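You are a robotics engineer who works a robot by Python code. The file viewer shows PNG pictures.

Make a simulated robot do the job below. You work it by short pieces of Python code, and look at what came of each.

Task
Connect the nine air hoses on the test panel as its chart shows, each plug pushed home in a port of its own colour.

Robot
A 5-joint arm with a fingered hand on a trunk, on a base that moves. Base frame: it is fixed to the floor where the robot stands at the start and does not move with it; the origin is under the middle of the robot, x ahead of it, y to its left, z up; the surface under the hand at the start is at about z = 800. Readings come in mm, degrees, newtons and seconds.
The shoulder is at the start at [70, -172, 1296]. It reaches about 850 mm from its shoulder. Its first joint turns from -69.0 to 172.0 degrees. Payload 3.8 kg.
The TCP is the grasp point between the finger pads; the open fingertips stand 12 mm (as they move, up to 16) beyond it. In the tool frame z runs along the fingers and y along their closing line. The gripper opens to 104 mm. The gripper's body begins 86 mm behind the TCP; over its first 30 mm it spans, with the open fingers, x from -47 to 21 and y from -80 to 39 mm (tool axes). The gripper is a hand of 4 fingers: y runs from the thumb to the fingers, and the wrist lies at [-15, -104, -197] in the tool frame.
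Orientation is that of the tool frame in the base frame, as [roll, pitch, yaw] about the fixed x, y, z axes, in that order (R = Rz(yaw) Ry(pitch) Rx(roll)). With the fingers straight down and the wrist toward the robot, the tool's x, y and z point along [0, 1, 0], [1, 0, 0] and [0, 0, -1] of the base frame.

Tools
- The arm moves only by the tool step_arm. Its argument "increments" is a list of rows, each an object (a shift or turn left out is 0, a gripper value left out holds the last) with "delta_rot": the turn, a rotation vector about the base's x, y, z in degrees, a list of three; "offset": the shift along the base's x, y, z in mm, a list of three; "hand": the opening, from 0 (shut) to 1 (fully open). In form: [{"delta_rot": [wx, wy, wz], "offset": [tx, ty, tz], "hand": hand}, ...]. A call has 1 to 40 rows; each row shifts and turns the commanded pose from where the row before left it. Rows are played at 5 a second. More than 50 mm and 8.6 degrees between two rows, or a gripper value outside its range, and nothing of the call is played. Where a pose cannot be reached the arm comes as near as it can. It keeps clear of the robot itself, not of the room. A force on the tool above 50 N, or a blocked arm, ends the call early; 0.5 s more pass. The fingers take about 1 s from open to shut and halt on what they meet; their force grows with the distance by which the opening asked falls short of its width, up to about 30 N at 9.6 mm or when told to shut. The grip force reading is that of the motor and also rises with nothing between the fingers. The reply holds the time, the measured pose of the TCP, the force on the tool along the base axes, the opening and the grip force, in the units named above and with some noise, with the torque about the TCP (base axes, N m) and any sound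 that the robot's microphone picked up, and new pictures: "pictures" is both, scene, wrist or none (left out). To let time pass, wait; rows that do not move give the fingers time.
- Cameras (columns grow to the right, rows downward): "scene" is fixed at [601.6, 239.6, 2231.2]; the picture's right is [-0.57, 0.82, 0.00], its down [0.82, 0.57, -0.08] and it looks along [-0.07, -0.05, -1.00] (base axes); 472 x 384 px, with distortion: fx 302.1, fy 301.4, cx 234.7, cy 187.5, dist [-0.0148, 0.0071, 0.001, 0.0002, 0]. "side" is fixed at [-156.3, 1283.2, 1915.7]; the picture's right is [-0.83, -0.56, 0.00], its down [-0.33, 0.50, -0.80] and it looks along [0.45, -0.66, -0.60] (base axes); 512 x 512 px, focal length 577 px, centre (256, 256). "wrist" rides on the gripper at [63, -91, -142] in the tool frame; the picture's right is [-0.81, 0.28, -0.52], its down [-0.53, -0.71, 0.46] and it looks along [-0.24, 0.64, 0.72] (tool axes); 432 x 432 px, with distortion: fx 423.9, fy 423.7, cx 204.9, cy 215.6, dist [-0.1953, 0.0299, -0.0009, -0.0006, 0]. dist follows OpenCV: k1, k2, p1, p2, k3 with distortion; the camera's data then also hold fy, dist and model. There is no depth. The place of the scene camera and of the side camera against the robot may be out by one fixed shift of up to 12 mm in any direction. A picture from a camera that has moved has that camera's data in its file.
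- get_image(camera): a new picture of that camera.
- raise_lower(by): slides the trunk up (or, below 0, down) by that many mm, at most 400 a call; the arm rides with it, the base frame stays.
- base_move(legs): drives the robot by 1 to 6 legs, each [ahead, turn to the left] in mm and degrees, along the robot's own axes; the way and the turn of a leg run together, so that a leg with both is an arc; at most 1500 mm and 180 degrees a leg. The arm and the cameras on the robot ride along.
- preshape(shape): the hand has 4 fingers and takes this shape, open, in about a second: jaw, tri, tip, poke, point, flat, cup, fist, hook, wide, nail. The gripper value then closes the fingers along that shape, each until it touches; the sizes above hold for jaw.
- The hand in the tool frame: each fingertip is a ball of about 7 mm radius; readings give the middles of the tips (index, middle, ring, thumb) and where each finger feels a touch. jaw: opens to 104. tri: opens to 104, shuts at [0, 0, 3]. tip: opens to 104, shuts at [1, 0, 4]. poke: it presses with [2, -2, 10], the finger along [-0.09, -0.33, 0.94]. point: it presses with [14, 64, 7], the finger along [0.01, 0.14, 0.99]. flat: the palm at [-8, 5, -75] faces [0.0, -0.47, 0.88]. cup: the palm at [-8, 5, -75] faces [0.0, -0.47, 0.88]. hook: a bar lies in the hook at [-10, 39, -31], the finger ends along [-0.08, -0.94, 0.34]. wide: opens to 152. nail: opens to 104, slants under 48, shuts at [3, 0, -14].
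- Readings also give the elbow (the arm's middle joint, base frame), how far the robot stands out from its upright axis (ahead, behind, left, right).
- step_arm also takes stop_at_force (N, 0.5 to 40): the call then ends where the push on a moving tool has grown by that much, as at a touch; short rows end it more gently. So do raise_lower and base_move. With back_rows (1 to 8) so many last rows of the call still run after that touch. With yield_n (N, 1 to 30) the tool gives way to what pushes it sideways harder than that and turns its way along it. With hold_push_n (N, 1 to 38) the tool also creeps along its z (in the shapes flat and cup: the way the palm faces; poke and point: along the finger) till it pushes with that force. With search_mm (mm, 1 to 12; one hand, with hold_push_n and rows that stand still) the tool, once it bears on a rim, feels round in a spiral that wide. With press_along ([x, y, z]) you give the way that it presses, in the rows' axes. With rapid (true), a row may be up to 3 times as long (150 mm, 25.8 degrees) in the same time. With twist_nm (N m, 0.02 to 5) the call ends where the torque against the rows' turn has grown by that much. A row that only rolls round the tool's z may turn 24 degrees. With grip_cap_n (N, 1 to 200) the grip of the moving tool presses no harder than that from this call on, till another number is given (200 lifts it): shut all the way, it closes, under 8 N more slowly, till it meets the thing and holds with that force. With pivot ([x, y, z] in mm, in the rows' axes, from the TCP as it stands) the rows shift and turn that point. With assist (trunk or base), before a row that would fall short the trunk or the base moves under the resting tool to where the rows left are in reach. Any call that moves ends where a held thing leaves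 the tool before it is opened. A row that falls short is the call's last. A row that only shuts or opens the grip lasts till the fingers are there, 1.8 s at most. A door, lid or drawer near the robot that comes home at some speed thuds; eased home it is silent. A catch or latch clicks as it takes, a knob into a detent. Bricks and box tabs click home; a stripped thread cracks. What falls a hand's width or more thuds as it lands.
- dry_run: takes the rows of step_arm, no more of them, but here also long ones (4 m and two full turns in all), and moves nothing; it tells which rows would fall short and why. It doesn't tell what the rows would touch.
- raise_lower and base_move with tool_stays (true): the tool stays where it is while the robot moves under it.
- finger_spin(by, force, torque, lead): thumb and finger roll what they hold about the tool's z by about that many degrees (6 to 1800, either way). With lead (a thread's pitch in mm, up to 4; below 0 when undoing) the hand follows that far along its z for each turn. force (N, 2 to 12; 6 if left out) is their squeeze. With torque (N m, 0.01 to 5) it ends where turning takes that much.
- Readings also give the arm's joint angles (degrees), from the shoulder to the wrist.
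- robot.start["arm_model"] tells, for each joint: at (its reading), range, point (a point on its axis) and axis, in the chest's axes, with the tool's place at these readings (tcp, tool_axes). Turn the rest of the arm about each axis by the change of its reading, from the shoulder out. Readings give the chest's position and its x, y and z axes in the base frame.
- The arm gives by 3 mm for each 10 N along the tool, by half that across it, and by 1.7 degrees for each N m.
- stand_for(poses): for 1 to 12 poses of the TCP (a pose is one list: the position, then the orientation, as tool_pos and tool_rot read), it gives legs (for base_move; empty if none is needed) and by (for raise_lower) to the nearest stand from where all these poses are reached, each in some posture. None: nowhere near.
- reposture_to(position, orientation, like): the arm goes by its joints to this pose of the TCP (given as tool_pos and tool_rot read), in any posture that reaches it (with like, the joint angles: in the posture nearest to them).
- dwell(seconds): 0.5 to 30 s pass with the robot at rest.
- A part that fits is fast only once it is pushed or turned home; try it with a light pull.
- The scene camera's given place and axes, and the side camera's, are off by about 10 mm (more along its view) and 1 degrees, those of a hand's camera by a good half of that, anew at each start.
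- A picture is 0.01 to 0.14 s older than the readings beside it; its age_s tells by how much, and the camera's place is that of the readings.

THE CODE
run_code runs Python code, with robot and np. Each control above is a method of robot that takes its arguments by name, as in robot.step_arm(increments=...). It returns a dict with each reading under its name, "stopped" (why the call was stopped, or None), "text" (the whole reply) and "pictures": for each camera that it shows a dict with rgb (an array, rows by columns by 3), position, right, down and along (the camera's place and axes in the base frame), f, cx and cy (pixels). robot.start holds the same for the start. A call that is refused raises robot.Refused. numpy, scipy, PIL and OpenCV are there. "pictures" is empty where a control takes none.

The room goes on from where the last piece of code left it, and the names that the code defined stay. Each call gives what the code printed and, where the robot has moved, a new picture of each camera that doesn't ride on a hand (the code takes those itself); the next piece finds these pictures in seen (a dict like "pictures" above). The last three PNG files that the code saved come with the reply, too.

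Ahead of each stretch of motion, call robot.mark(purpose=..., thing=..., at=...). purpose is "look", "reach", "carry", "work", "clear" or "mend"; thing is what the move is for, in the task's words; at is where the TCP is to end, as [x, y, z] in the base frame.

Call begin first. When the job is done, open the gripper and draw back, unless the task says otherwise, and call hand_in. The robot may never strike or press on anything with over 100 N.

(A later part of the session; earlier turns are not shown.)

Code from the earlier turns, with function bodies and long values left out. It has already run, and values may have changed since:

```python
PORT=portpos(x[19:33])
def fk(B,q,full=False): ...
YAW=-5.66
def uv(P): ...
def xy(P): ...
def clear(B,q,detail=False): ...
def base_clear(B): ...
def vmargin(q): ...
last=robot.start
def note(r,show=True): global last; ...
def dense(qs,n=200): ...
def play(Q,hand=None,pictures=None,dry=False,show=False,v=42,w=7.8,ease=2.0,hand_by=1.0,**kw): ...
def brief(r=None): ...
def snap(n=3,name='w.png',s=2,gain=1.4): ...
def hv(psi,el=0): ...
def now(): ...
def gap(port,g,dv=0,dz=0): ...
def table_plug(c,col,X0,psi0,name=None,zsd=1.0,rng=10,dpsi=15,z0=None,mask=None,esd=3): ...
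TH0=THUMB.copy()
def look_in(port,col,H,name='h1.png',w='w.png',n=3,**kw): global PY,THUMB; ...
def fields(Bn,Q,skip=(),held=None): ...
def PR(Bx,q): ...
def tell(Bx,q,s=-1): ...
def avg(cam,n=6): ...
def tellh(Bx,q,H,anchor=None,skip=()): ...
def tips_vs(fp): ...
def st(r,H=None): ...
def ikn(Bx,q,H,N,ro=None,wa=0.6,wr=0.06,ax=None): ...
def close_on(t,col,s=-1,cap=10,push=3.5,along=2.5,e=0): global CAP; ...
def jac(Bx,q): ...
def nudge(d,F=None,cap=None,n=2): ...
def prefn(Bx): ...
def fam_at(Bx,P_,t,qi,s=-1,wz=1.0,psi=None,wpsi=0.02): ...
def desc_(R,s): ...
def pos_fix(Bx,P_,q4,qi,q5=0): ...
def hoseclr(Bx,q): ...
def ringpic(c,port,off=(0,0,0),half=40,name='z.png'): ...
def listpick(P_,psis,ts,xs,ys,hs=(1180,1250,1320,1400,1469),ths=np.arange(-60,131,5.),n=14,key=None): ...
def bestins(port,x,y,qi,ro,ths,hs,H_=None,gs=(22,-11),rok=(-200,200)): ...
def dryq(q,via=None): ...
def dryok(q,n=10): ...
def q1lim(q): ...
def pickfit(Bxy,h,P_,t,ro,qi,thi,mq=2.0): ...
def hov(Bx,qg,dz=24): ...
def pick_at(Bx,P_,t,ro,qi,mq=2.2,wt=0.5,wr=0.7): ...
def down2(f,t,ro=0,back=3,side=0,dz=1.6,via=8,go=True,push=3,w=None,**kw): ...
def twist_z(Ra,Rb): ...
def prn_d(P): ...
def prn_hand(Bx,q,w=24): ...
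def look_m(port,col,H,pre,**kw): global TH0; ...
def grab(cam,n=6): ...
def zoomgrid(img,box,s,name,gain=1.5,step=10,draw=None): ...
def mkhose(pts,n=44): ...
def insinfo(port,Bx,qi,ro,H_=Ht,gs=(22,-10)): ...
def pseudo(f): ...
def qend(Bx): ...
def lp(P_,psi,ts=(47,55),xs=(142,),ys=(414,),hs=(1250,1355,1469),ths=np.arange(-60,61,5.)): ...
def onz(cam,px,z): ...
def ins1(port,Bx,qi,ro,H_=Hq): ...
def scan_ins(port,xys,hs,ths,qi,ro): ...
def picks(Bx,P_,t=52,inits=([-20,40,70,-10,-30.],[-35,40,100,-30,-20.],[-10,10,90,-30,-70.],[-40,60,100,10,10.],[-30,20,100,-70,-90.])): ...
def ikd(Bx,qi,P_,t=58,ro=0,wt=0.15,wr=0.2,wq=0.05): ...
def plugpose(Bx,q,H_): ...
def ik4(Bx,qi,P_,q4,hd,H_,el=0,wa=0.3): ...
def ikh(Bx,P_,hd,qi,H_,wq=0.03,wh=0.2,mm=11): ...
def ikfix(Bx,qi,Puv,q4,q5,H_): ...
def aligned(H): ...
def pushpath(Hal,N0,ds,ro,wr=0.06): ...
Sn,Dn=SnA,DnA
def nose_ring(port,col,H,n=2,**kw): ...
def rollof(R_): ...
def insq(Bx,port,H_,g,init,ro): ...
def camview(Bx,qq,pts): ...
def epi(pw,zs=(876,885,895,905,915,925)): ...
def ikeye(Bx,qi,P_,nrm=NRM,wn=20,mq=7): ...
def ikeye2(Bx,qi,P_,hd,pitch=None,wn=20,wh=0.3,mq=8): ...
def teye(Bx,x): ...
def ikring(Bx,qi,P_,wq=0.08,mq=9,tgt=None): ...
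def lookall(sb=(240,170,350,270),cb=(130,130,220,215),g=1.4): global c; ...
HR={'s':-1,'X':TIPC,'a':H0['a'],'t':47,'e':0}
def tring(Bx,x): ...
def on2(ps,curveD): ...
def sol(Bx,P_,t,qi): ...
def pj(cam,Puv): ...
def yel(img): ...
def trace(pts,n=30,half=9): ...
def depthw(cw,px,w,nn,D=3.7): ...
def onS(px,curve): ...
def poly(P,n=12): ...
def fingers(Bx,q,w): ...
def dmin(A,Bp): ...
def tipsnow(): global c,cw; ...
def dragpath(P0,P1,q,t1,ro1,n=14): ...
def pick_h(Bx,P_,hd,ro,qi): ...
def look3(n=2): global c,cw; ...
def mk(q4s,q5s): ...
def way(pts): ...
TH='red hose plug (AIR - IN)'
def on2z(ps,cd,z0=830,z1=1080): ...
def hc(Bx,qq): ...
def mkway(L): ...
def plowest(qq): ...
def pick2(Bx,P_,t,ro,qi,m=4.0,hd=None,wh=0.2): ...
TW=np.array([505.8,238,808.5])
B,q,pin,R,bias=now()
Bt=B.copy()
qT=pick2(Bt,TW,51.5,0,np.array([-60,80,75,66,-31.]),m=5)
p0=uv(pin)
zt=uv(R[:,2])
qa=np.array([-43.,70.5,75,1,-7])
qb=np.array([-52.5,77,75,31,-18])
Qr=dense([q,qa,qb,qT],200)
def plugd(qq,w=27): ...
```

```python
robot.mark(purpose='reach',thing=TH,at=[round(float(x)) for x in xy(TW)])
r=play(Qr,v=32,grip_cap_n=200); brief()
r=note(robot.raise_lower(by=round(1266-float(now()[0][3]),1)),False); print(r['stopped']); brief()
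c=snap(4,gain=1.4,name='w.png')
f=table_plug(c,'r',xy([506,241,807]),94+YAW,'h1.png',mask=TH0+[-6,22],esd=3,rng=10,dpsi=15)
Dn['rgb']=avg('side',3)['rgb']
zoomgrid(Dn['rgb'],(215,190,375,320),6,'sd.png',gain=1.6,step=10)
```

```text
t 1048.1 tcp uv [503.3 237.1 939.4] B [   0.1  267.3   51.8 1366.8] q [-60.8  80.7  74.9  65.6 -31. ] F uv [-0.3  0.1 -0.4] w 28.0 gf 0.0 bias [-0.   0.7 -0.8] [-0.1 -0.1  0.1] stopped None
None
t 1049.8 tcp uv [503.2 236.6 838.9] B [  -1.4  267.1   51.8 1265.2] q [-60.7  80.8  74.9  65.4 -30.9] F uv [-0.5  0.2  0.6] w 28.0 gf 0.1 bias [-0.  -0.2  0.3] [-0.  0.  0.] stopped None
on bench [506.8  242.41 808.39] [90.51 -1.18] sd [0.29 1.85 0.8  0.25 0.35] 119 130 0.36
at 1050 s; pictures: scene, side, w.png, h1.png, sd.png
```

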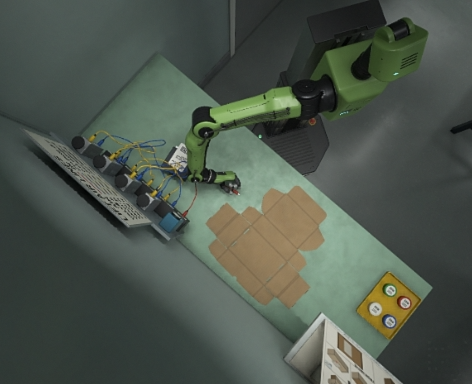

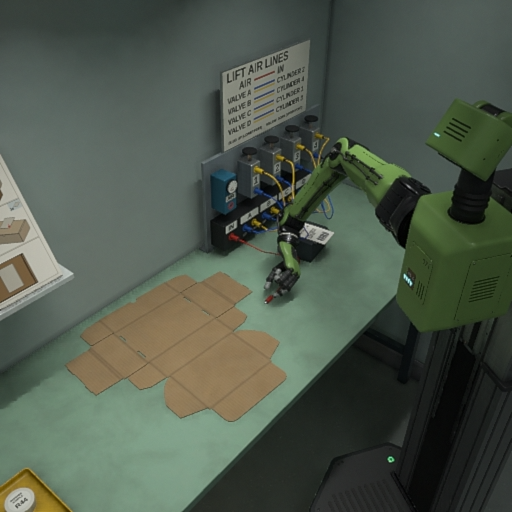

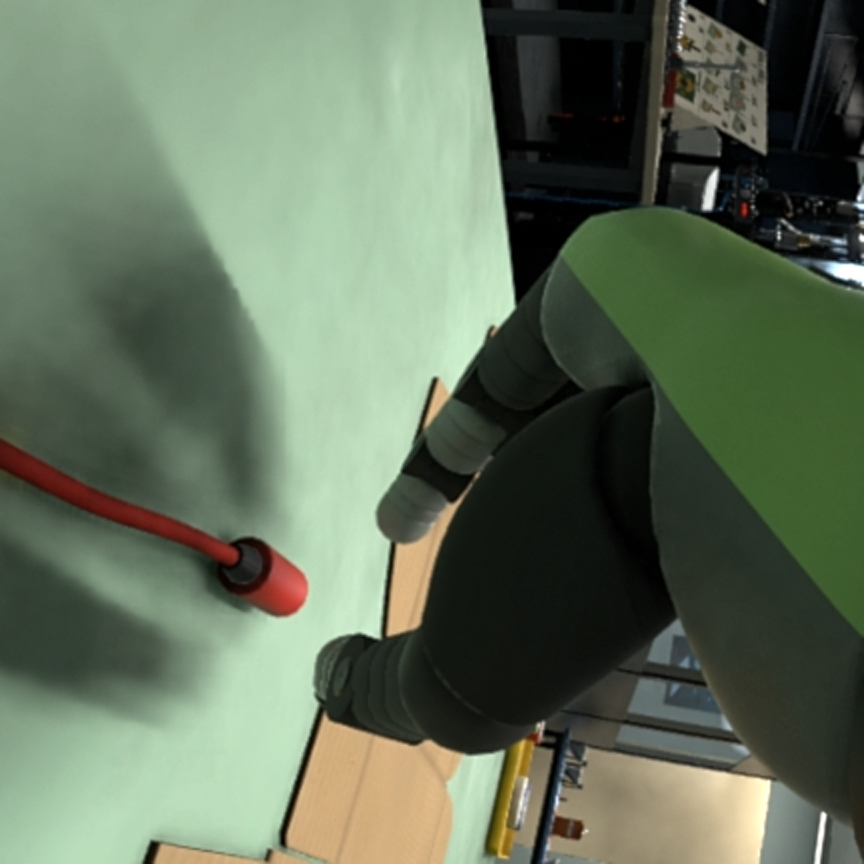

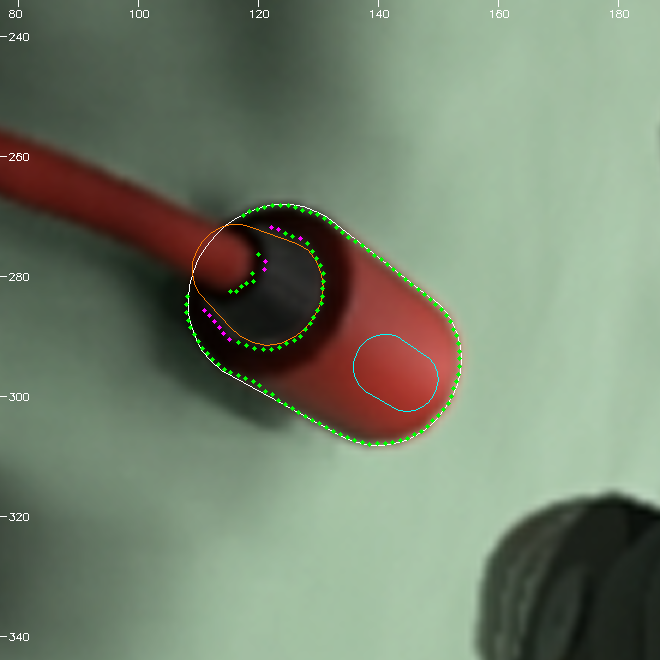

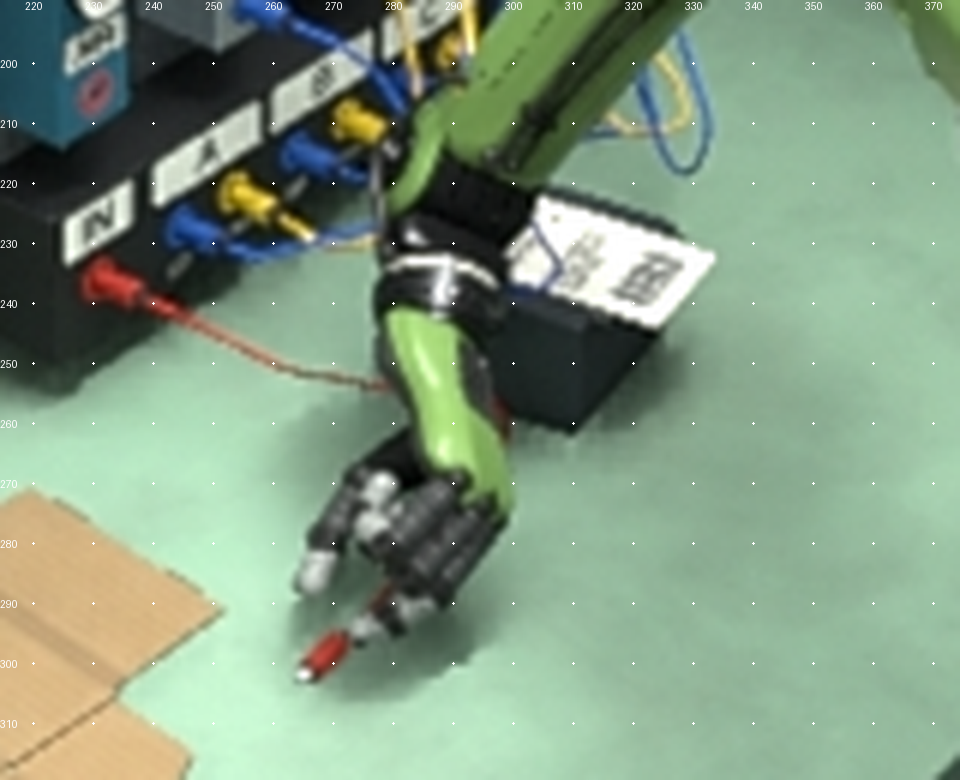

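```python
B,q,pin,R,bias=now(); bu=uv(bias)-uv(np.zeros(3))
Pg=np.array([507.0,241.0,808.3])
for h,t in ((1238,52),(1228,52.5),(1222,53.5)):
    Bx=B.copy(); Bx[3]=h; qq=pick2(Bx,Pg-bu,t,0,q,m=3.8); print(h,tell(Bx,qq),prn_hand(Bx,qq,24),hc(Bx,qq))
Bt=B.copy(); Bt[3]=1226; qT=pick2(Bt,Pg-bu,53,0,q,m=3.8); print(tell(Bt,qT),tell(B,qT))
r=play(dense([q,qT],30),v=10,hand=23/104); brief()
B,q,pin,R,bias=now(); zz=(pin+bias)[2]; print(zz)
r=note(robot.raise_lower(by=round(810.0-zz,1)),False); print(r['stopped']); st(r)
tips_vs(f); c=snap(3,gain=1.7,name='w.png')
```

```text
1238 [507. 241. 808.] q [-60.  80.  75.  65. -30.] hd/t/roll [67.6 52.  -0. ] {'table_hand': 14, 'printer_hand': 17, 'printer_arm': 25} [0, 27, -8] [(26, 6), (65, 6), (50, 6)] {'y5': 78, 'b5': 65, 'b3': 43, 'y2': 88}
1228 [507. 241. 808.] q [-61.  82.  74.  68. -32.] hd/t/roll [71.5 52.5  0. ] {'table_hand': 14, 'printer_hand': 20, 'printer_arm': 26} [0, 28, -9] [(27, 6), (72, 6), (58, 6)] {'y5': 70, 'b5': 59, 'b3': 47, 'y2': 86}
1222 [507. 241. 808.] q [-61.  83.  73.  70. -33.] hd/t/roll [73.3 53.5  0. ] {'table_hand': 13, 'printer_hand': 21, 'printer_arm': 24} [0, 26, -10] [(28, 6), (76, 6), (63, 6)] {'y5': 67, 'b5': 57, 'b3': 51, 'y2': 86}
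[507. 241. 808.] q [-61.  82.  73.  69. -32.] hd/t/roll [72. 53. -0.] {'table_hand': 14, 'printer_hand': 20, 'printer_arm': 24} [0, 26, -10] [507. 241. 847.] q [-61.  82.  73.  69. -32.] hd/t/roll [72. 53. -0.] {'table_hand': 53, 'printer_hand': 21, 'printer_arm': 60} [21, 62, 13]
t 1050.9 tcp uv [507.  238.6 848.7] B [  -1.2  266.9   51.8 1265.2] q [-60.8  82.3  73.4  68.9 -32. ] F uv [ 0.2 -0.2  0.3] w 21.8 gf 0.1 bias [ 0.5  0.9 -0.6] [-0.  -0.1 -0.2] stopped None
846.4022678013848
None
t 1051.9 F [-0.3, 0.0, 0.1] w 20.8 gf 0.1 tips [1.1, 18.3, 3.5] [0.4, -19.2, 4.0] touch None z 811.0 None
index/thumb along [ 4.2 -7.1] across [ 18.4 -17.4] z [810.5 810.8]
at 1052 s; pictures: scene, side, w.png
```

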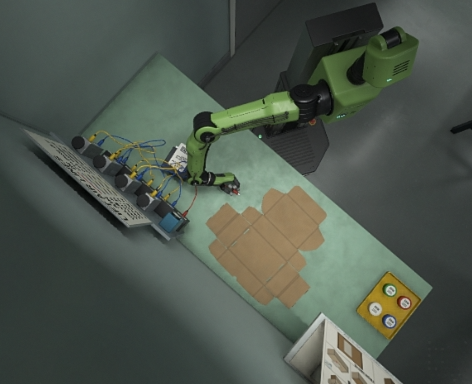

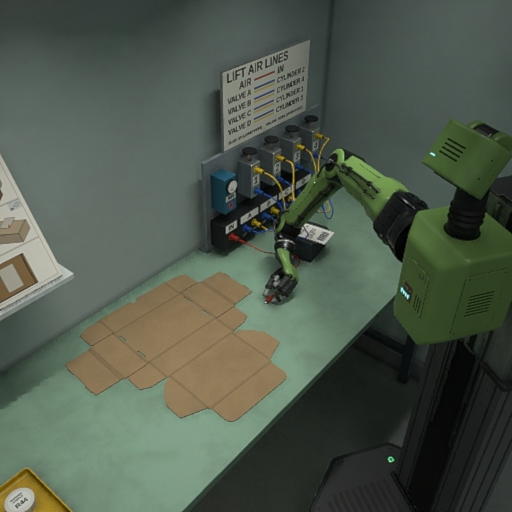

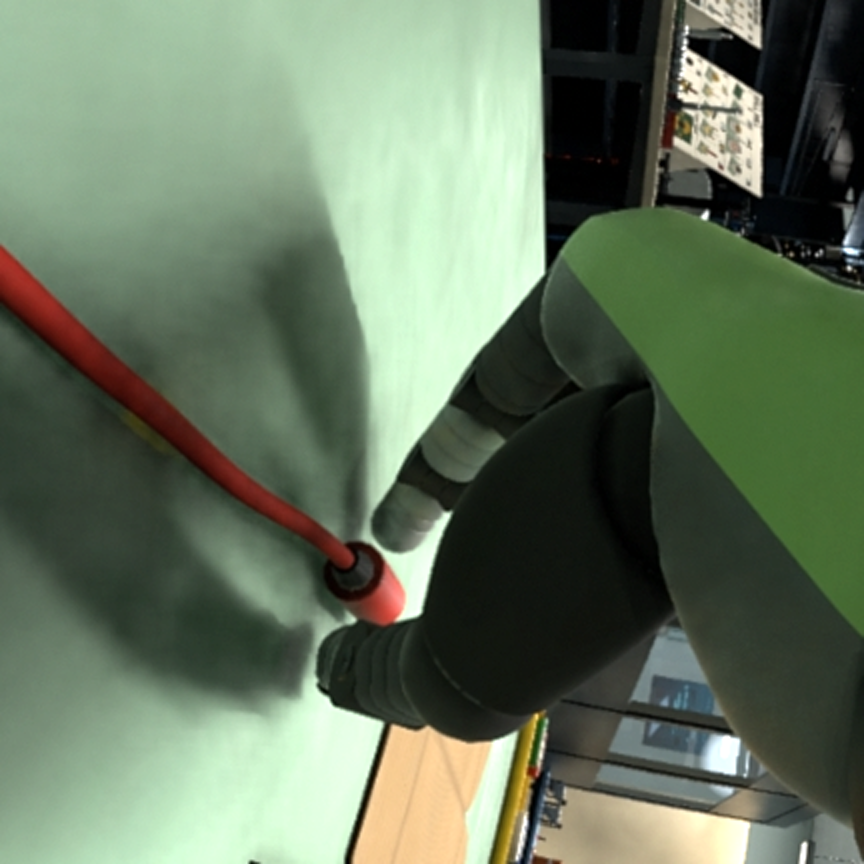

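```python
print(brief() if callable(brief) else '')
print(now()[0], np.round(now()[1],1))
print(last['text'][:1500])
```

```text
t 1051.9 tcp uv [505.3 238.6 813.4] B [  -1.9  267.7   51.8 1229.5] q [-60.8  82.3  73.4  68.9 -32. ] F uv [-0.3 -0.   0.1] w 20.8 gf 0.1 bias [-0.5  0.3 -0.2] [-0.  -0.1 -0.2] stopped None
None
[  -1.9   267.7    51.83 1229.5 ] [-60.8  82.3  73.4  68.9 -32. ]
time_s: 1051.9
tool_pos: [526.3, 187.8, 813.4]
tool_rot: [-179.8, 52.9, -108.1]
ft_force: [-0.3, 0.0, 0.1]
ft_torque: [0.0, 0.01, -0.01]
gripper_width: 20.8
grasp_force: 0.1
shape: tip
fingertips: [[1.1, 18.3, 3.5], [-9.3, -3.4, -46.5], [-25.4, -7.1, -55.5], [0.4, -19.2, 4.0]]
joint angles: [-60.8, 82.3, 0.0, 73.4, 0.0, 68.9, -32.0]
elbow: [425.1, -10.1, 1181.3]
trunk travel left (down, up): [-682.0, 258.0]
robot x, y, heading: [0.2, 267.6, 51.8]
stands out: [286.0, 272.0, 309.0, 670.0]
chest position: [-1.9, 267.7, 1229.5]
chest axes: [[0.618, 0.7862, 0.0001], [-0.7862, 0.618, 0.0], [0.0, -0.0001, 1.0]]
at 1052 s; pictures: none, as the robot has not moved
```

```python
robot.mark(purpose='reach',thing=TH,at=[526.3,187.8,810.6])
r=note(robot.raise_lower(by=-2.6),False); brief(); print(r['touch'] if 'touch' in r else None)
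tips_vs(f)
c=snap(2,gain=1.4,name='w.png')
```

```text
t 1052.7 tcp uv [507.1 238.1 810.8] B [   0.3  266.9   51.8 1227.2] q [-60.8  82.3  73.6  68.7 -32. ] F uv [-0.4  0.2 -0.5] w 20.8 gf 0.1 bias [-0.3 -0.4 -0.3] [-0.1  0.  -0.1] stopped None
None
index/thumb along [ 3.7 -7.5] across [ 16.7 -19.1] z [807.9 808.2]
at 1053 s; pictures: scene, side, w.png
```

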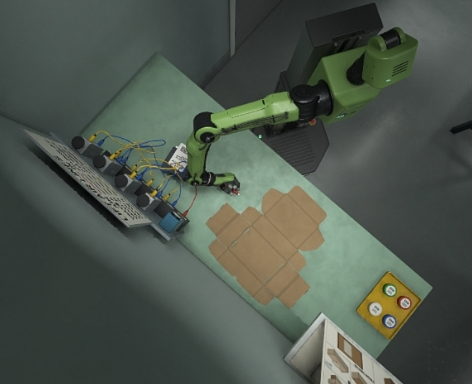

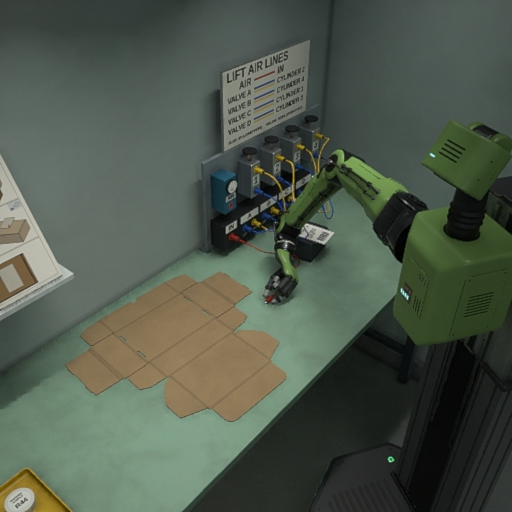

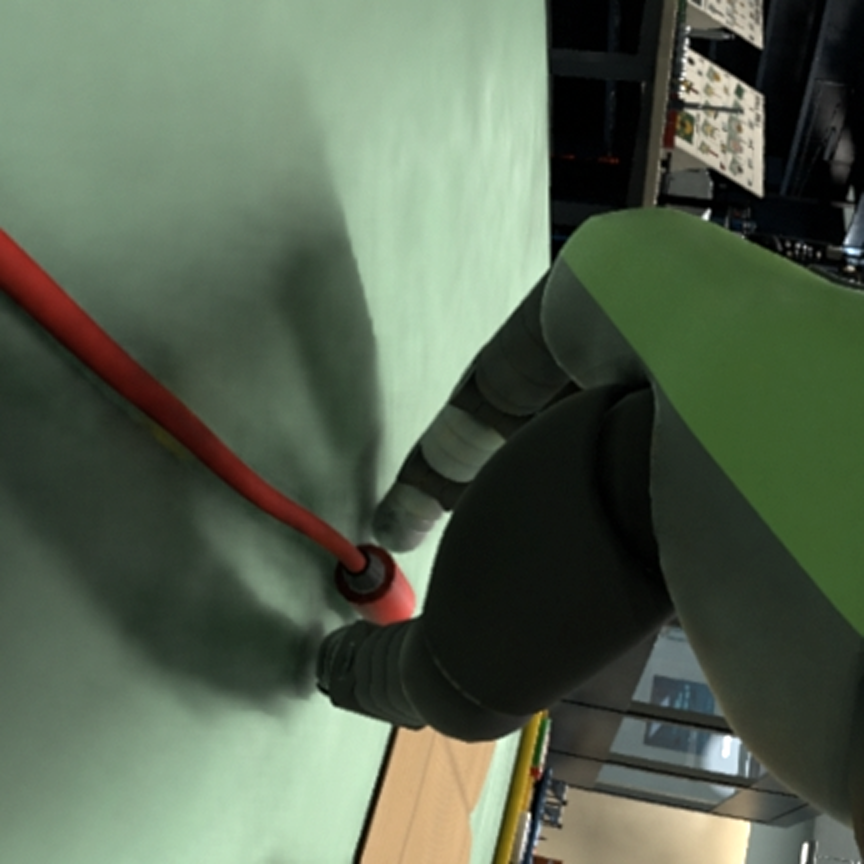

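```python
H=close_on(53,'r',along=3,e=6,push=5,cap=10)
print(last['text'][:900])
```

```text
t 1054.5 F [-0.6, -0.4, 3.7] w 9.6 gf 9.7 tips [1.5, 12.5, 3.3] [-0.7, -11.9, 3.4] touch [[0.4, 9.4, 6.2], None, None, [0.9, -6.9, 1.8]] z 807.2 [ 0.6 -1.4]
in hand [-1.01  0.53  5.79 53.31  9.61] sd [0.42 0.56 0.95 0.65 0.99] 58 64 0.43
rings {}
plug centre from the tips middle: along 2.8, outward 0.3; tips apart 24.5 w 9.6 gf 9.7 [[0.4, 9.4, 6.2], None, None, [0.9, -6.9, 1.8]]
   e from the tips 3.3
time_s: 1054.5
tool_pos: [527.3, 186.9, 809.5]
tool_rot: [179.8, 53.0, -108.1]
ft_force: [-0.6, -0.4, 3.7]
mean force: [0.11, 0.51, 3.49]
ft_torque: [0.04, 0.02, 0.0]
gripper_width: 9.6
grasp_force: 9.7
shape: tip
fingertips: [[1.5, 12.5, 3.3], [-8.1, -3.5, -55.9], [-25.7, -5.3, -65.1], [-0.7, -11.9, 3.4]]
touch: [[0.4, 9.4, 6.2], -, -, [0.9, -6.9, 1.8]]
joint angles: [-60.8, 82.3, 0.0, 73.4, 0.0, 69.0, -32.0]
elbow: [427.5, -9.6, 1179.2]
out of reach, approached as far as the arm can: row 2 (row 2: the arm can't take that pose from this posture; short by 0.0 mm and 0.0 degrees)
joints allow a turn about the tool's z of: [0.0, 0.0]
trunk travel left (down, up): [-679.0, 261.0]
robot x, y, heading: [0.2, 267.6, 51.8]
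stands out: [283.0, 272.0, 309.0, 670.0]
chest position: [-0.2, 267.7, 1225.8]
chest axes: [[0.618, 0.7862, 0.0002], [-0.7862, 0.618, -0.0001], [-0.0002, -0.0001, 1.0]]
at 1055 s; pictures: scene, side, w.png, h1.png
```

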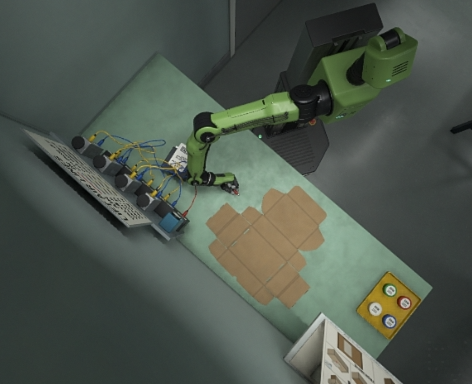

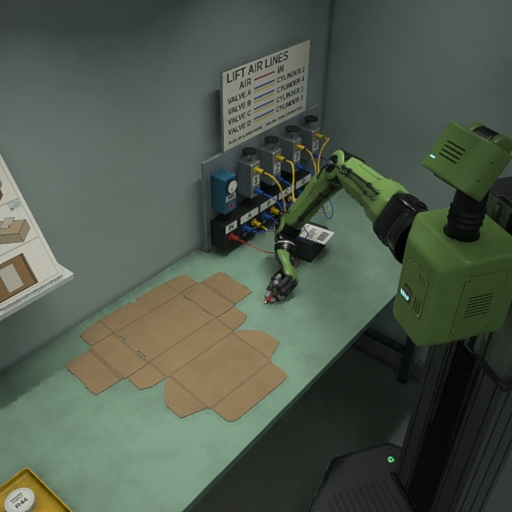

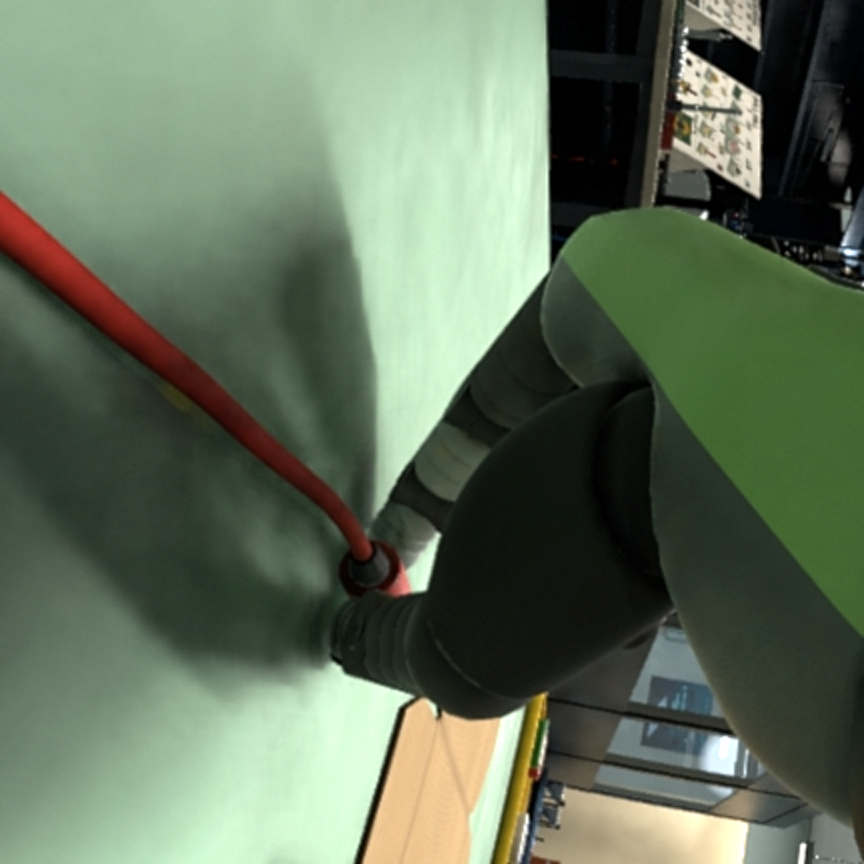

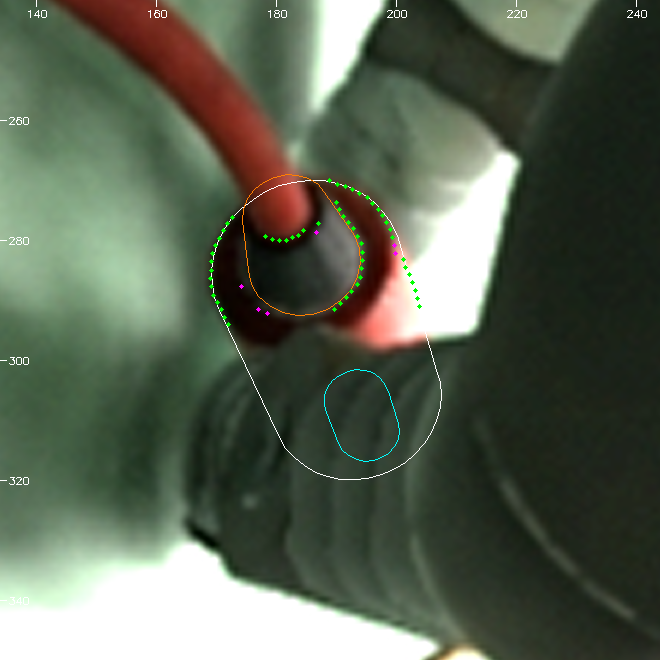

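```python
B,q0,pin,R0,bias=now(); print(B,q0,H['t'],H['e'])
for h in (1483,1450,1400):
  Bx=B.copy(); Bx[3]=h
  for init,ro in (([-42,67,79,-13,-4],-25),([-10,50,20,65,5],20)):
    for g in (40,26,13,0,-10):
        qq,sk,rl,err=insq(Bx,'AIR',H,g,init,ro)
        print(h,init[0],g,np.round(qq,1),'skew %.1f roll %.1f err %.1f'%(sk,rl,err),'vm %.1f'%vmargin(qq[None])[0])
import inspect
```

```text
[  -0.2   267.7    51.83 1225.8 ] [-60.8  82.3  73.4  69.  -32. ] 53.312946989443056 9.607968800093664
1483 -42 40 [-31.   56.6  84.7 -42.6 -27.7] skew 1.2 roll -47.7 err 0.0 vm 35.0
1483 -42 26 [-30.   57.   81.7 -38.2 -26.1] skew 0.4 roll -44.8 err 0.0 vm 36.0
1483 -42 13 [-30.6  58.6  78.6 -30.9 -20.5] skew 0.1 roll -39.1 err 0.0 vm 35.4
1483 -42 0 [-30.3  59.5  74.9 -23.9 -16.1] skew 0.0 roll -33.8 err 0.0 vm 35.7
1483 -42 -10 [-29.5  59.8  71.7 -18.5 -13.5] skew 0.0 roll -30.0 err 0.0 vm 36.5
1483 -10 40 [-5.7 48.2  6.  77.1 11.6] skew 10.0 roll 31.2 err 0.2 vm 4.0
1483 -10 26 [-4.3 48.5  6.  74.  10.8] skew 7.8 roll 30.1 err 0.1 vm 4.0
1483 -10 13 [-2.9 48.6  6.  71.   9.9] skew 5.7 roll 29.0 err 0.1 vm 4.0
1483 -10 0 [-1.4 48.7  6.  67.9  8.7] skew 3.4 roll 27.7 err 0.1 vm 4.0
1483 -10 -10 [-0.2 48.8  6.  65.4  7.6] skew 1.7 roll 26.7 err 0.0 vm 4.0
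1450 -42 40 [-39.3  65.5  91.3 -44.1 -15.1] skew 0.1 roll -45.9 err 0.0 vm 26.7
1450 -42 26 [-39.5  66.9  88.4 -38.7 -11.3] skew 0.1 roll -42.2 err 0.0 vm 26.5
1450 -42 13 [-39.   67.5  85.3 -33.8  -8.7] skew 0.0 roll -38.9 err 0.0 vm 27.0
1450 -42 0 [-38.   67.7  82.  -28.7  -6.7] skew 0.0 roll -35.7 err 0.0 vm 28.0
1450 -42 -10 [-36.9  67.7  79.2 -24.7  -5.4] skew 0.0 roll -33.0 err 0.0 vm 29.1
1450 -10 40 [-7.  51.   6.  83.  17.1] skew 14.1 roll 35.2 err 0.3 vm 4.0
1450 -10 26 [-5.6 51.3  6.  80.  16.7] skew 11.8 roll 34.3 err 0.2 vm 4.0
1450 -10 13 [-4.3 51.4  6.  77.1 16.2] skew 9.6 roll 33.5 err 0.2 vm 4.0
1450 -10 0 [-2.8 51.6  6.  74.1 15.4] skew 7.3 roll 32.6 err 0.1 vm 4.0
1450 -10 -10 [-1.7 51.6  6.  71.8 14.6] skew 5.5 roll 31.9 err 0.1 vm 4.0
1400 -42 40 [-62.   91.1  99.7 -51.   15.4] skew 1.7 roll -49.7 err 0.0 vm 4.0
1400 -42 26 [-62.   91.9  96.8 -47.3  17.2] skew 1.5 roll -48.3 err 0.0 vm 4.0
1400 -42 13 [-62.   92.7  94.  -43.6  19. ] skew 1.1 roll -46.8 err 0.0 vm 4.0
1400 -42 0 [-62.   93.4  91.  -39.4  20.9] skew 0.5 roll -45.1 err 0.0 vm 4.0
1400 -42 -10 [-59.   91.1  88.6 -35.6  19. ] skew 0.1 roll -42.8 err 0.0 vm 7.0
1400 -10 40 [-8.5 55.5  6.  90.8 24.4] skew 20.3 roll 39.7 err 0.4 vm 4.0
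1400 -10 26 [-7.2 55.7  6.  87.8 24.3] skew 17.9 roll 39.0 err 0.3 vm 4.0
1400 -10 13 [-5.9 55.9  6.  85.1 24.1] skew 15.6 roll 38.4 err 0.3 vm 4.0
1400 -10 0 [-4.6 56.   6.  82.2 23.7] skew 13.2 roll 37.8 err 0.3 vm 4.0
1400 -10 -10 [-3.5 56.   6.  79.9 23.3] skew 11.4 roll 37.3 err 0.2 vm 4.0
at 1055 s; pictures: none, as the robot has not moved
```

```python
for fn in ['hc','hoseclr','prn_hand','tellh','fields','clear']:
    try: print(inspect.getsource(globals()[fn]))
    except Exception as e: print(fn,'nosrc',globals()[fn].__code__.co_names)
Bx=B.copy(); Bx[3]=1483
for g in (26,6,-8):
  for ro in (-60,-45,-35,-25,-15,-5,5,15,25):
    qq=ikn(Bx,np.array([-35,62,79,-25,-10.]),H,gap('AIR',g),ro=ro,wr=0.05)
    print(g,ro,tellh(Bx,qq,H))
```

```text
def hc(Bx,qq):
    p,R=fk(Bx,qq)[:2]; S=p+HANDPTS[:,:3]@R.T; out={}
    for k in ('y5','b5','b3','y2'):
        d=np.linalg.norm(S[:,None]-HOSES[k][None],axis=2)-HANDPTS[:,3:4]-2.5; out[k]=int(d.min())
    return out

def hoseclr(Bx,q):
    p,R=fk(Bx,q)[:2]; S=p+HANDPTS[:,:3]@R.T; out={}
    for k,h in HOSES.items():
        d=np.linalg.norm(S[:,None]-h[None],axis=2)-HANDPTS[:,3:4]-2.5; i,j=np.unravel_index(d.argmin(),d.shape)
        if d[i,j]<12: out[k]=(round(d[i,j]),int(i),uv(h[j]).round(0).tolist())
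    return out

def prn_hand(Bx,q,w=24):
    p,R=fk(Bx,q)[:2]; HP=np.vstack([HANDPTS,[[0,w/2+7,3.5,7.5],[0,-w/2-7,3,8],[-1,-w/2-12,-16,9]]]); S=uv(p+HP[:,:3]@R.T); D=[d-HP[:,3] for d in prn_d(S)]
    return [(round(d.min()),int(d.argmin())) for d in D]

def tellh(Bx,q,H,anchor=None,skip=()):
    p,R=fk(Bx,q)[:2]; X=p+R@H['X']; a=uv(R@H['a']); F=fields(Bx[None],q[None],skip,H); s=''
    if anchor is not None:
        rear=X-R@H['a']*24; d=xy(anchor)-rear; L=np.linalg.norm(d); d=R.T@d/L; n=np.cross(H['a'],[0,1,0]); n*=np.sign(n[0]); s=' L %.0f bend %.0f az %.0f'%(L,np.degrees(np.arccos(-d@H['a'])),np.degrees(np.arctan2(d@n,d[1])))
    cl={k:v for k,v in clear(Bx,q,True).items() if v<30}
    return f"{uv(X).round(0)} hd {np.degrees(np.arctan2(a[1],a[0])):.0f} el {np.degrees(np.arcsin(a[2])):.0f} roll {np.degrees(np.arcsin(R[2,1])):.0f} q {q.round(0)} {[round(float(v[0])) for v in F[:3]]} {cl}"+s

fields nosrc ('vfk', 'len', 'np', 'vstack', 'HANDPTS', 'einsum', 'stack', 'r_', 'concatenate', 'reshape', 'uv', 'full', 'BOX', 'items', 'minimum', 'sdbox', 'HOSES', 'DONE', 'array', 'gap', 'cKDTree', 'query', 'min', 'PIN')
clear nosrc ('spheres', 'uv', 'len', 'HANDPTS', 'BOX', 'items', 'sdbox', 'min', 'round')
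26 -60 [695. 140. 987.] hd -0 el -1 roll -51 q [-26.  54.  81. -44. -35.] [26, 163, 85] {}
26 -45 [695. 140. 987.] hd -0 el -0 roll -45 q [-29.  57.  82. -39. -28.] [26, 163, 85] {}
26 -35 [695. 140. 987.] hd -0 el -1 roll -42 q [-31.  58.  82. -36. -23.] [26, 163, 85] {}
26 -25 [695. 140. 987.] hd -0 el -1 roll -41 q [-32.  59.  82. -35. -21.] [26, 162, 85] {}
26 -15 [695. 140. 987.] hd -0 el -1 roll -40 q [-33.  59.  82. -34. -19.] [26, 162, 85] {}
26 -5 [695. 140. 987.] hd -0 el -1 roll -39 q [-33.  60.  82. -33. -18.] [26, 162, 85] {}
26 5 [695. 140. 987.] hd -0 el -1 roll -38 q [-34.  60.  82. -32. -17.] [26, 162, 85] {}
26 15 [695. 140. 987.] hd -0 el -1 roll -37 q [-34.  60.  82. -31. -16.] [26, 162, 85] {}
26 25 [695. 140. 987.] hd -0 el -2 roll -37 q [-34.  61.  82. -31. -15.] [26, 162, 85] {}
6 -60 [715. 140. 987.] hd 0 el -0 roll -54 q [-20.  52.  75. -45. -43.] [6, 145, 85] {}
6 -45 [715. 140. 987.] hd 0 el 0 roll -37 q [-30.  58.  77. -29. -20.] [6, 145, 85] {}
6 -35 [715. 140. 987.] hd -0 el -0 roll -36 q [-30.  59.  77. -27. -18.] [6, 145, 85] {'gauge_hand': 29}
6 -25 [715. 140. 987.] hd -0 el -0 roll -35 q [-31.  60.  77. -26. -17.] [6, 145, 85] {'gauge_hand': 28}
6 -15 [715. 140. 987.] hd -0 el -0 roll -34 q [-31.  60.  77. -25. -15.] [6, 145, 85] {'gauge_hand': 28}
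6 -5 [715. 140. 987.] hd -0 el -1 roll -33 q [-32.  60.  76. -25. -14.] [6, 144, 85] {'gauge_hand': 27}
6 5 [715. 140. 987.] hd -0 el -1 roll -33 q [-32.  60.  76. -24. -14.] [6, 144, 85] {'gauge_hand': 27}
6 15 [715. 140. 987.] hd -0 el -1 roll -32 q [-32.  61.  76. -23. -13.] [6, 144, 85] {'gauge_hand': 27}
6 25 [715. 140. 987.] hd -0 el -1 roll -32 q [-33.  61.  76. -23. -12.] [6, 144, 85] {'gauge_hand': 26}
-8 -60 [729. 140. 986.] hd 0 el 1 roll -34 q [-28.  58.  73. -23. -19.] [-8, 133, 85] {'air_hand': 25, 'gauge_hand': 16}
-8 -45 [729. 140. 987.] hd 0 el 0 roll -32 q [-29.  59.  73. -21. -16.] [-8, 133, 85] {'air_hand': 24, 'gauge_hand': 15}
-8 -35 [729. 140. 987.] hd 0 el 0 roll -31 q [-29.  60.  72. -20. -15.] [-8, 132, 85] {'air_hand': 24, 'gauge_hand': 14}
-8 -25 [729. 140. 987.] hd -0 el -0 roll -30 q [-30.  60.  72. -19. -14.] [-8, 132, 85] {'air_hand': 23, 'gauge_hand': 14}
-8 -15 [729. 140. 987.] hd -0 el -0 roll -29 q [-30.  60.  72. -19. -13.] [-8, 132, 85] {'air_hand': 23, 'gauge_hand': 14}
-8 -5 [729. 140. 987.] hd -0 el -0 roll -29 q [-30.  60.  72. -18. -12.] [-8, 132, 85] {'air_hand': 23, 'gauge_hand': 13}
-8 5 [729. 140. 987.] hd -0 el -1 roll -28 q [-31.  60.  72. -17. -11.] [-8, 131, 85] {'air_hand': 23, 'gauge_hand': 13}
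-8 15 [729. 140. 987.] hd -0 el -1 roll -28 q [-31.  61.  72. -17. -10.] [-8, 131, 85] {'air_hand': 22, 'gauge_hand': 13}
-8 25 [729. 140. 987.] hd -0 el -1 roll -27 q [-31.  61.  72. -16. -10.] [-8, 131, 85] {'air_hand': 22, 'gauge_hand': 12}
at 1055 s; pictures: none, as the robot has not moved
```

```python
Bx=B.copy(); Bx[3]=1483
qg=ikn(Bx,np.array([-31,58,82,-36,-23.]),H,gap('AIR',26),ro=-42,wr=0.02)
qm=ikn(Bx,qg,H,gap('AIR',55),ro=-46,wr=0.02)
print(tellh(Bx,qg,H)); print(tellh(Bx,qm,H))
Q=dense([q0,qm,qg],60)
for q in Q[::4]: print(tellh(Bx,q,H,anchor=(690,140,868)),hoseclr(Bx,q))
```

```text
[695. 140. 987.] hd -0 el -0 roll -46 q [-29.  56.  82. -40. -28.] [26, 163, 85] {}
[666. 140. 988.] hd -0 el -2 roll -49 q [-32.  56.  88. -46. -28.] [55, 188, 85] {}
[ 508.  244. 1065.] hd 87 el -0 roll 0 q [-61.  82.  73.  69. -32.] [154, 139, 85] {} L 281 bend 76 az 135 {}
[ 546.  241. 1025.] hd 75 el -5 roll -11 q [-58.  79.  77.  50. -31.] [158, 153, 85] {} L 233 bend 84 az 126 {}
[581. 228. 999.] hd 64 el -8 roll -20 q [-56.  75.  79.  33. -31.] [139, 163, 85] {} L 193 bend 94 az 116 {}
[608. 210. 983.] hd 52 el -10 roll -28 q [-53.  72.  81.  18. -30.] [113, 171, 85] {} L 162 bend 104 az 104 {}
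[628. 189. 975.] hd 42 el -10 roll -35 q [-51.  69.  83.   5. -30.] [95, 178, 85] {} L 140 bend 113 az 89 {}
[641. 168. 971.] hd 33 el -9 roll -40 q [-49.  67.  85.  -7. -30.] [84, 184, 85] {} L 128 bend 121 az 72 {}
[648. 150. 969.] hd 24 el -9 roll -45 q [-46.  64.  86. -17. -29.] [75, 189, 85] {} L 123 bend 126 az 56 {}
[651. 135. 970.] hd 18 el -8 roll -48 q [-44.  62.  86. -25. -29.] [71, 192, 85] {} L 123 bend 128 az 42 {}
[652. 125. 972.] hd 12 el -6 roll -50 q [-42.  61.  87. -32. -29.] [70, 195, 81] {} L 124 bend 128 az 32 {}
[652. 119. 974.] hd 7 el -5 roll -51 q [-40.  59.  87. -37. -29.] [69, 195, 76] {} L 127 bend 126 az 27 {}
[653. 118. 976.] hd 4 el -4 roll -51 q [-38.  58.  88. -41. -28.] [68, 195, 76] {} L 128 bend 124 az 25 {}
[656. 122. 979.] hd 1 el -4 roll -51 q [-36.  57.  88. -44. -28.] [66, 193, 80] {} L 128 bend 121 az 27 {}
[660. 130. 983.] hd 0 el -3 roll -50 q [-34.  57.  88. -46. -28.] [61, 190, 85] {} L 129 bend 117 az 32 {}
[668. 142. 988.] hd -0 el -2 roll -49 q [-32.  56.  88. -46. -28.] [54, 187, 85] {} L 130 bend 113 az 39 {}
[682. 143. 988.] hd -0 el -1 roll -47 q [-30.  56.  85. -43. -28.] [39, 175, 85] {} L 125 bend 106 az 42 {}
at 1055 s; pictures: none, as the robot has not moved
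```

```python
robot.mark(purpose='carry',thing=TH,at=list(map(float,np.round(fk(Bx,qg)[0],0))))
B,q0,pin,R0,bias=now(); p,R=fk(B,q0)[:2]; N0=p+R@(H['X']+22.3*H['a'])
q1=ikn(B,q0,H,N0+np.array([0,0,8.]),ro=0,wr=0.02,ax=R@H['a']); print(tellh(B,q1,H),vmargin(q1[None]))
r=play(dense([q0,q1],10),v=25,grip_cap_n=14,ease=0.5); brief(); st(r,H)
if last['gripper_width']>7.5:
    r=note(robot.raise_lower(by=1483-now()[0][3]),False); brief(); st(r,H)
H=look_in(None,'r',H,sx=2,st=5,se=5,dts=(0,),rng=2.8,n=3) or H
```

```text
[508. 244. 816.] hd 87 el -0 roll 3 q [-60.  83.  72.  72. -29.] [7, 29, -10] {'table_hand': 23, 'printer_hand': 20, 'printer_arm': 27} [5.69]
t 1055.4 tcp uv [507.3 238.1 816.5] B [   0.2  267.6   51.8 1225.8] q [-60.4  82.5  72.4  71.7 -29.7] F uv [-0.4 -0.1 -0.3] w 9.8 gf 13.6 bias [ 0.3 -0.  -0.3] [ 0.  0. -0.] stopped None
t 1055.4 F [-0.4, -0.1, -0.3] w 9.8 gf 13.6 tips [4.1, 11.9, 4.3] [-0.8, -11.0, 2.4] touch [[3.2, 7.2, 4.8], None, None, [1.2, -5.5, 1.4]] z 814.1 [ 0.3 -1.4]
t 1058.6 tcp uv [ 506.5  237.7 1075. ] B [  -0.7  267.6   51.8 1482.2] q [-60.3  82.4  72.5  71.7 -29.5] F uv [ 1.1  0.6 -0.5] w 8.6 gf 6.3 bias [ 0.8 -1.1  1.6] [-0. -0. -0.] stopped None
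t 1058.6 F [1.2, 0.5, -0.5] w 8.6 gf 6.3 tips [1.0, 12.1, 4.1] [0.3, -12.6, 2.8] touch [[-0.1, 6.3, 4.7], None, None, [2.3, -6.0, 3.9]] z 1071.9 [0.9 0.6]
in hand [-0.05 -0.54  5.9  50.01  8.95] sd [0.42 0.52 0.87 0.94 0.75] 55 69 0.52
rings {}
plug centre from the tips middle: along 2.3, outward 1.0; tips apart 24.7 w 8.6 gf 6.3 [[-0.1, 6.3, 4.7], None, None, [2.3, -6.0, 3.9]]
   e from the tips -1.3
at 1059 s; pictures: scene, side, w.png, h1.png
```

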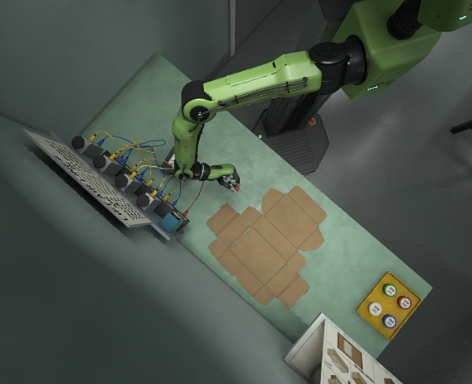

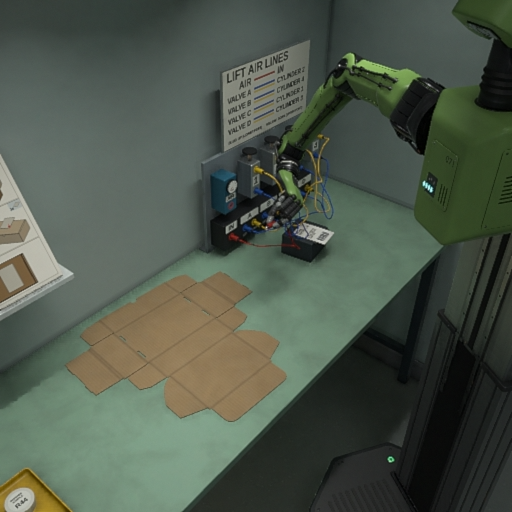

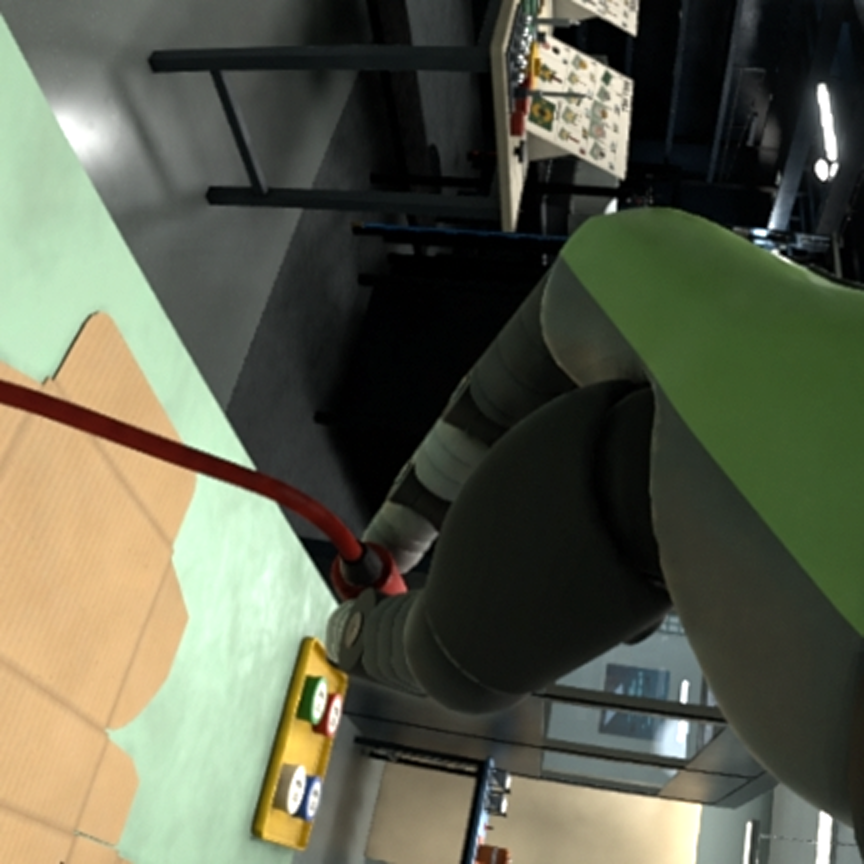

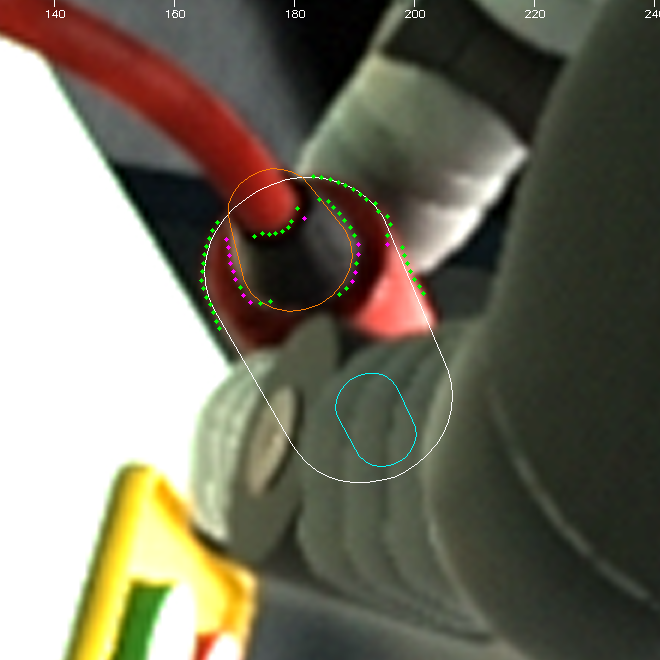

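```python
Sn['rgb']=avg('side',4)['rgb']; Dn['rgb']=avg('scene',4)['rgb']
zoomgrid(Sn['rgb'],(215,170,345,280),7,'a.png',gain=1.8,step=20)
zoomgrid(Dn['rgb'],(150,135,250,235),8,'b.png',gain=1.8,step=20)
```

```text
at 1059 s; pictures: a.png, b.png
```

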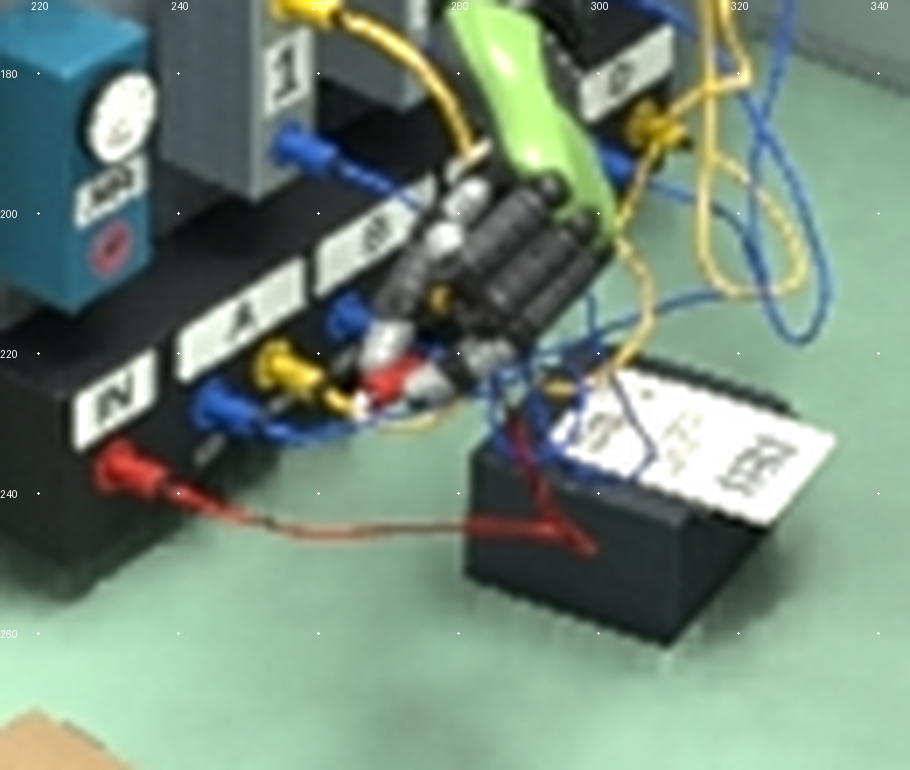

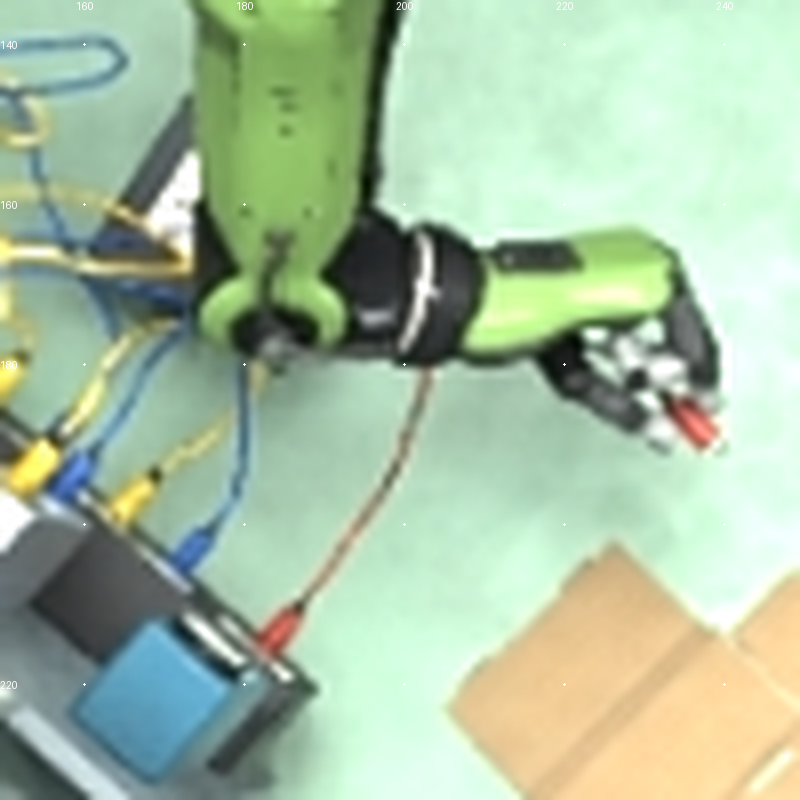

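```python
B,q0,pin,R0,bias=now()
qg=ikn(B,np.array([-31,58,82,-36,-23.]),H,gap('AIR',26)-bias,ro=-40,wr=0.02)
qm=ikn(B,qg,H,gap('AIR',50,6,2)-bias,ro=-43,wr=0.02)
print(tellh(B,qg,H)); print(tellh(B,qm,H))
Q=dense([q0,qm,qg],80)
for q in Q[::8]: print(tellh(B,q,H,anchor=(690,140,868)),hoseclr(B,q))
print(vmargin(Q).min())
play(Q,dry=True,v=70,w=20)
```

```text
[695. 141. 986.] hd 0 el 0 roll -32 q [-37.  63.  81. -26.  -7.] [27, 159, 85] {}
[671. 147. 988.] hd 0 el 0 roll -37 q [-37.  62.  88. -36. -12.] [51, 182, 85] {}
[ 507.  243. 1070.] hd 86 el 3 roll 3 q [-60.  82.  72.  72. -30.] [155, 136, 85] {} L 284 bend 74 az 138 {}
[ 564.  244. 1018.] hd 70 el -3 roll -12 q [-56.  78.  77.  45. -28.] [152, 155, 85] {} L 219 bend 84 az 124 {}
[609. 228. 993.] hd 53 el -5 roll -23 q [-52.  73.  81.  22. -26.] [116, 164, 85] {} L 173 bend 94 az 109 {}
[639. 204. 983.] hd 39 el -5 roll -31 q [-49.  70.  84.   4. -24.] [86, 172, 85] {} L 144 bend 104 az 92 {}
[656. 181. 980.] hd 27 el -4 roll -36 q [-46.  67.  85. -10. -22.] [70, 178, 85] {} L 130 bend 110 az 76 {}
[663. 162. 981.] hd 17 el -3 roll -39 q [-43.  65.  87. -21. -20.] [59, 182, 85] {} L 126 bend 113 az 62 {}
[666. 150. 983.] hd 10 el -2 roll -40 q [-41.  63.  87. -29. -18.] [55, 183, 85] {} L 125 bend 113 az 53 {}
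[668. 144. 985.] hd 4 el -1 roll -40 q [-39.  62.  87. -33. -15.] [54, 183, 85] {} L 126 bend 112 az 50 {}
[670. 145. 987.] hd 1 el -0 roll -38 q [-38.  62.  88. -36. -13.] [52, 182, 85] {} L 127 bend 111 az 51 {}
[677. 147. 987.] hd -1 el 0 roll -35 q [-37.  62.  86. -34. -10.] [44, 176, 85] {} L 125 bend 107 az 55 {}
5.700000000000003
14 rows; every row is in reach
at 1059 s; pictures: scene, side
```

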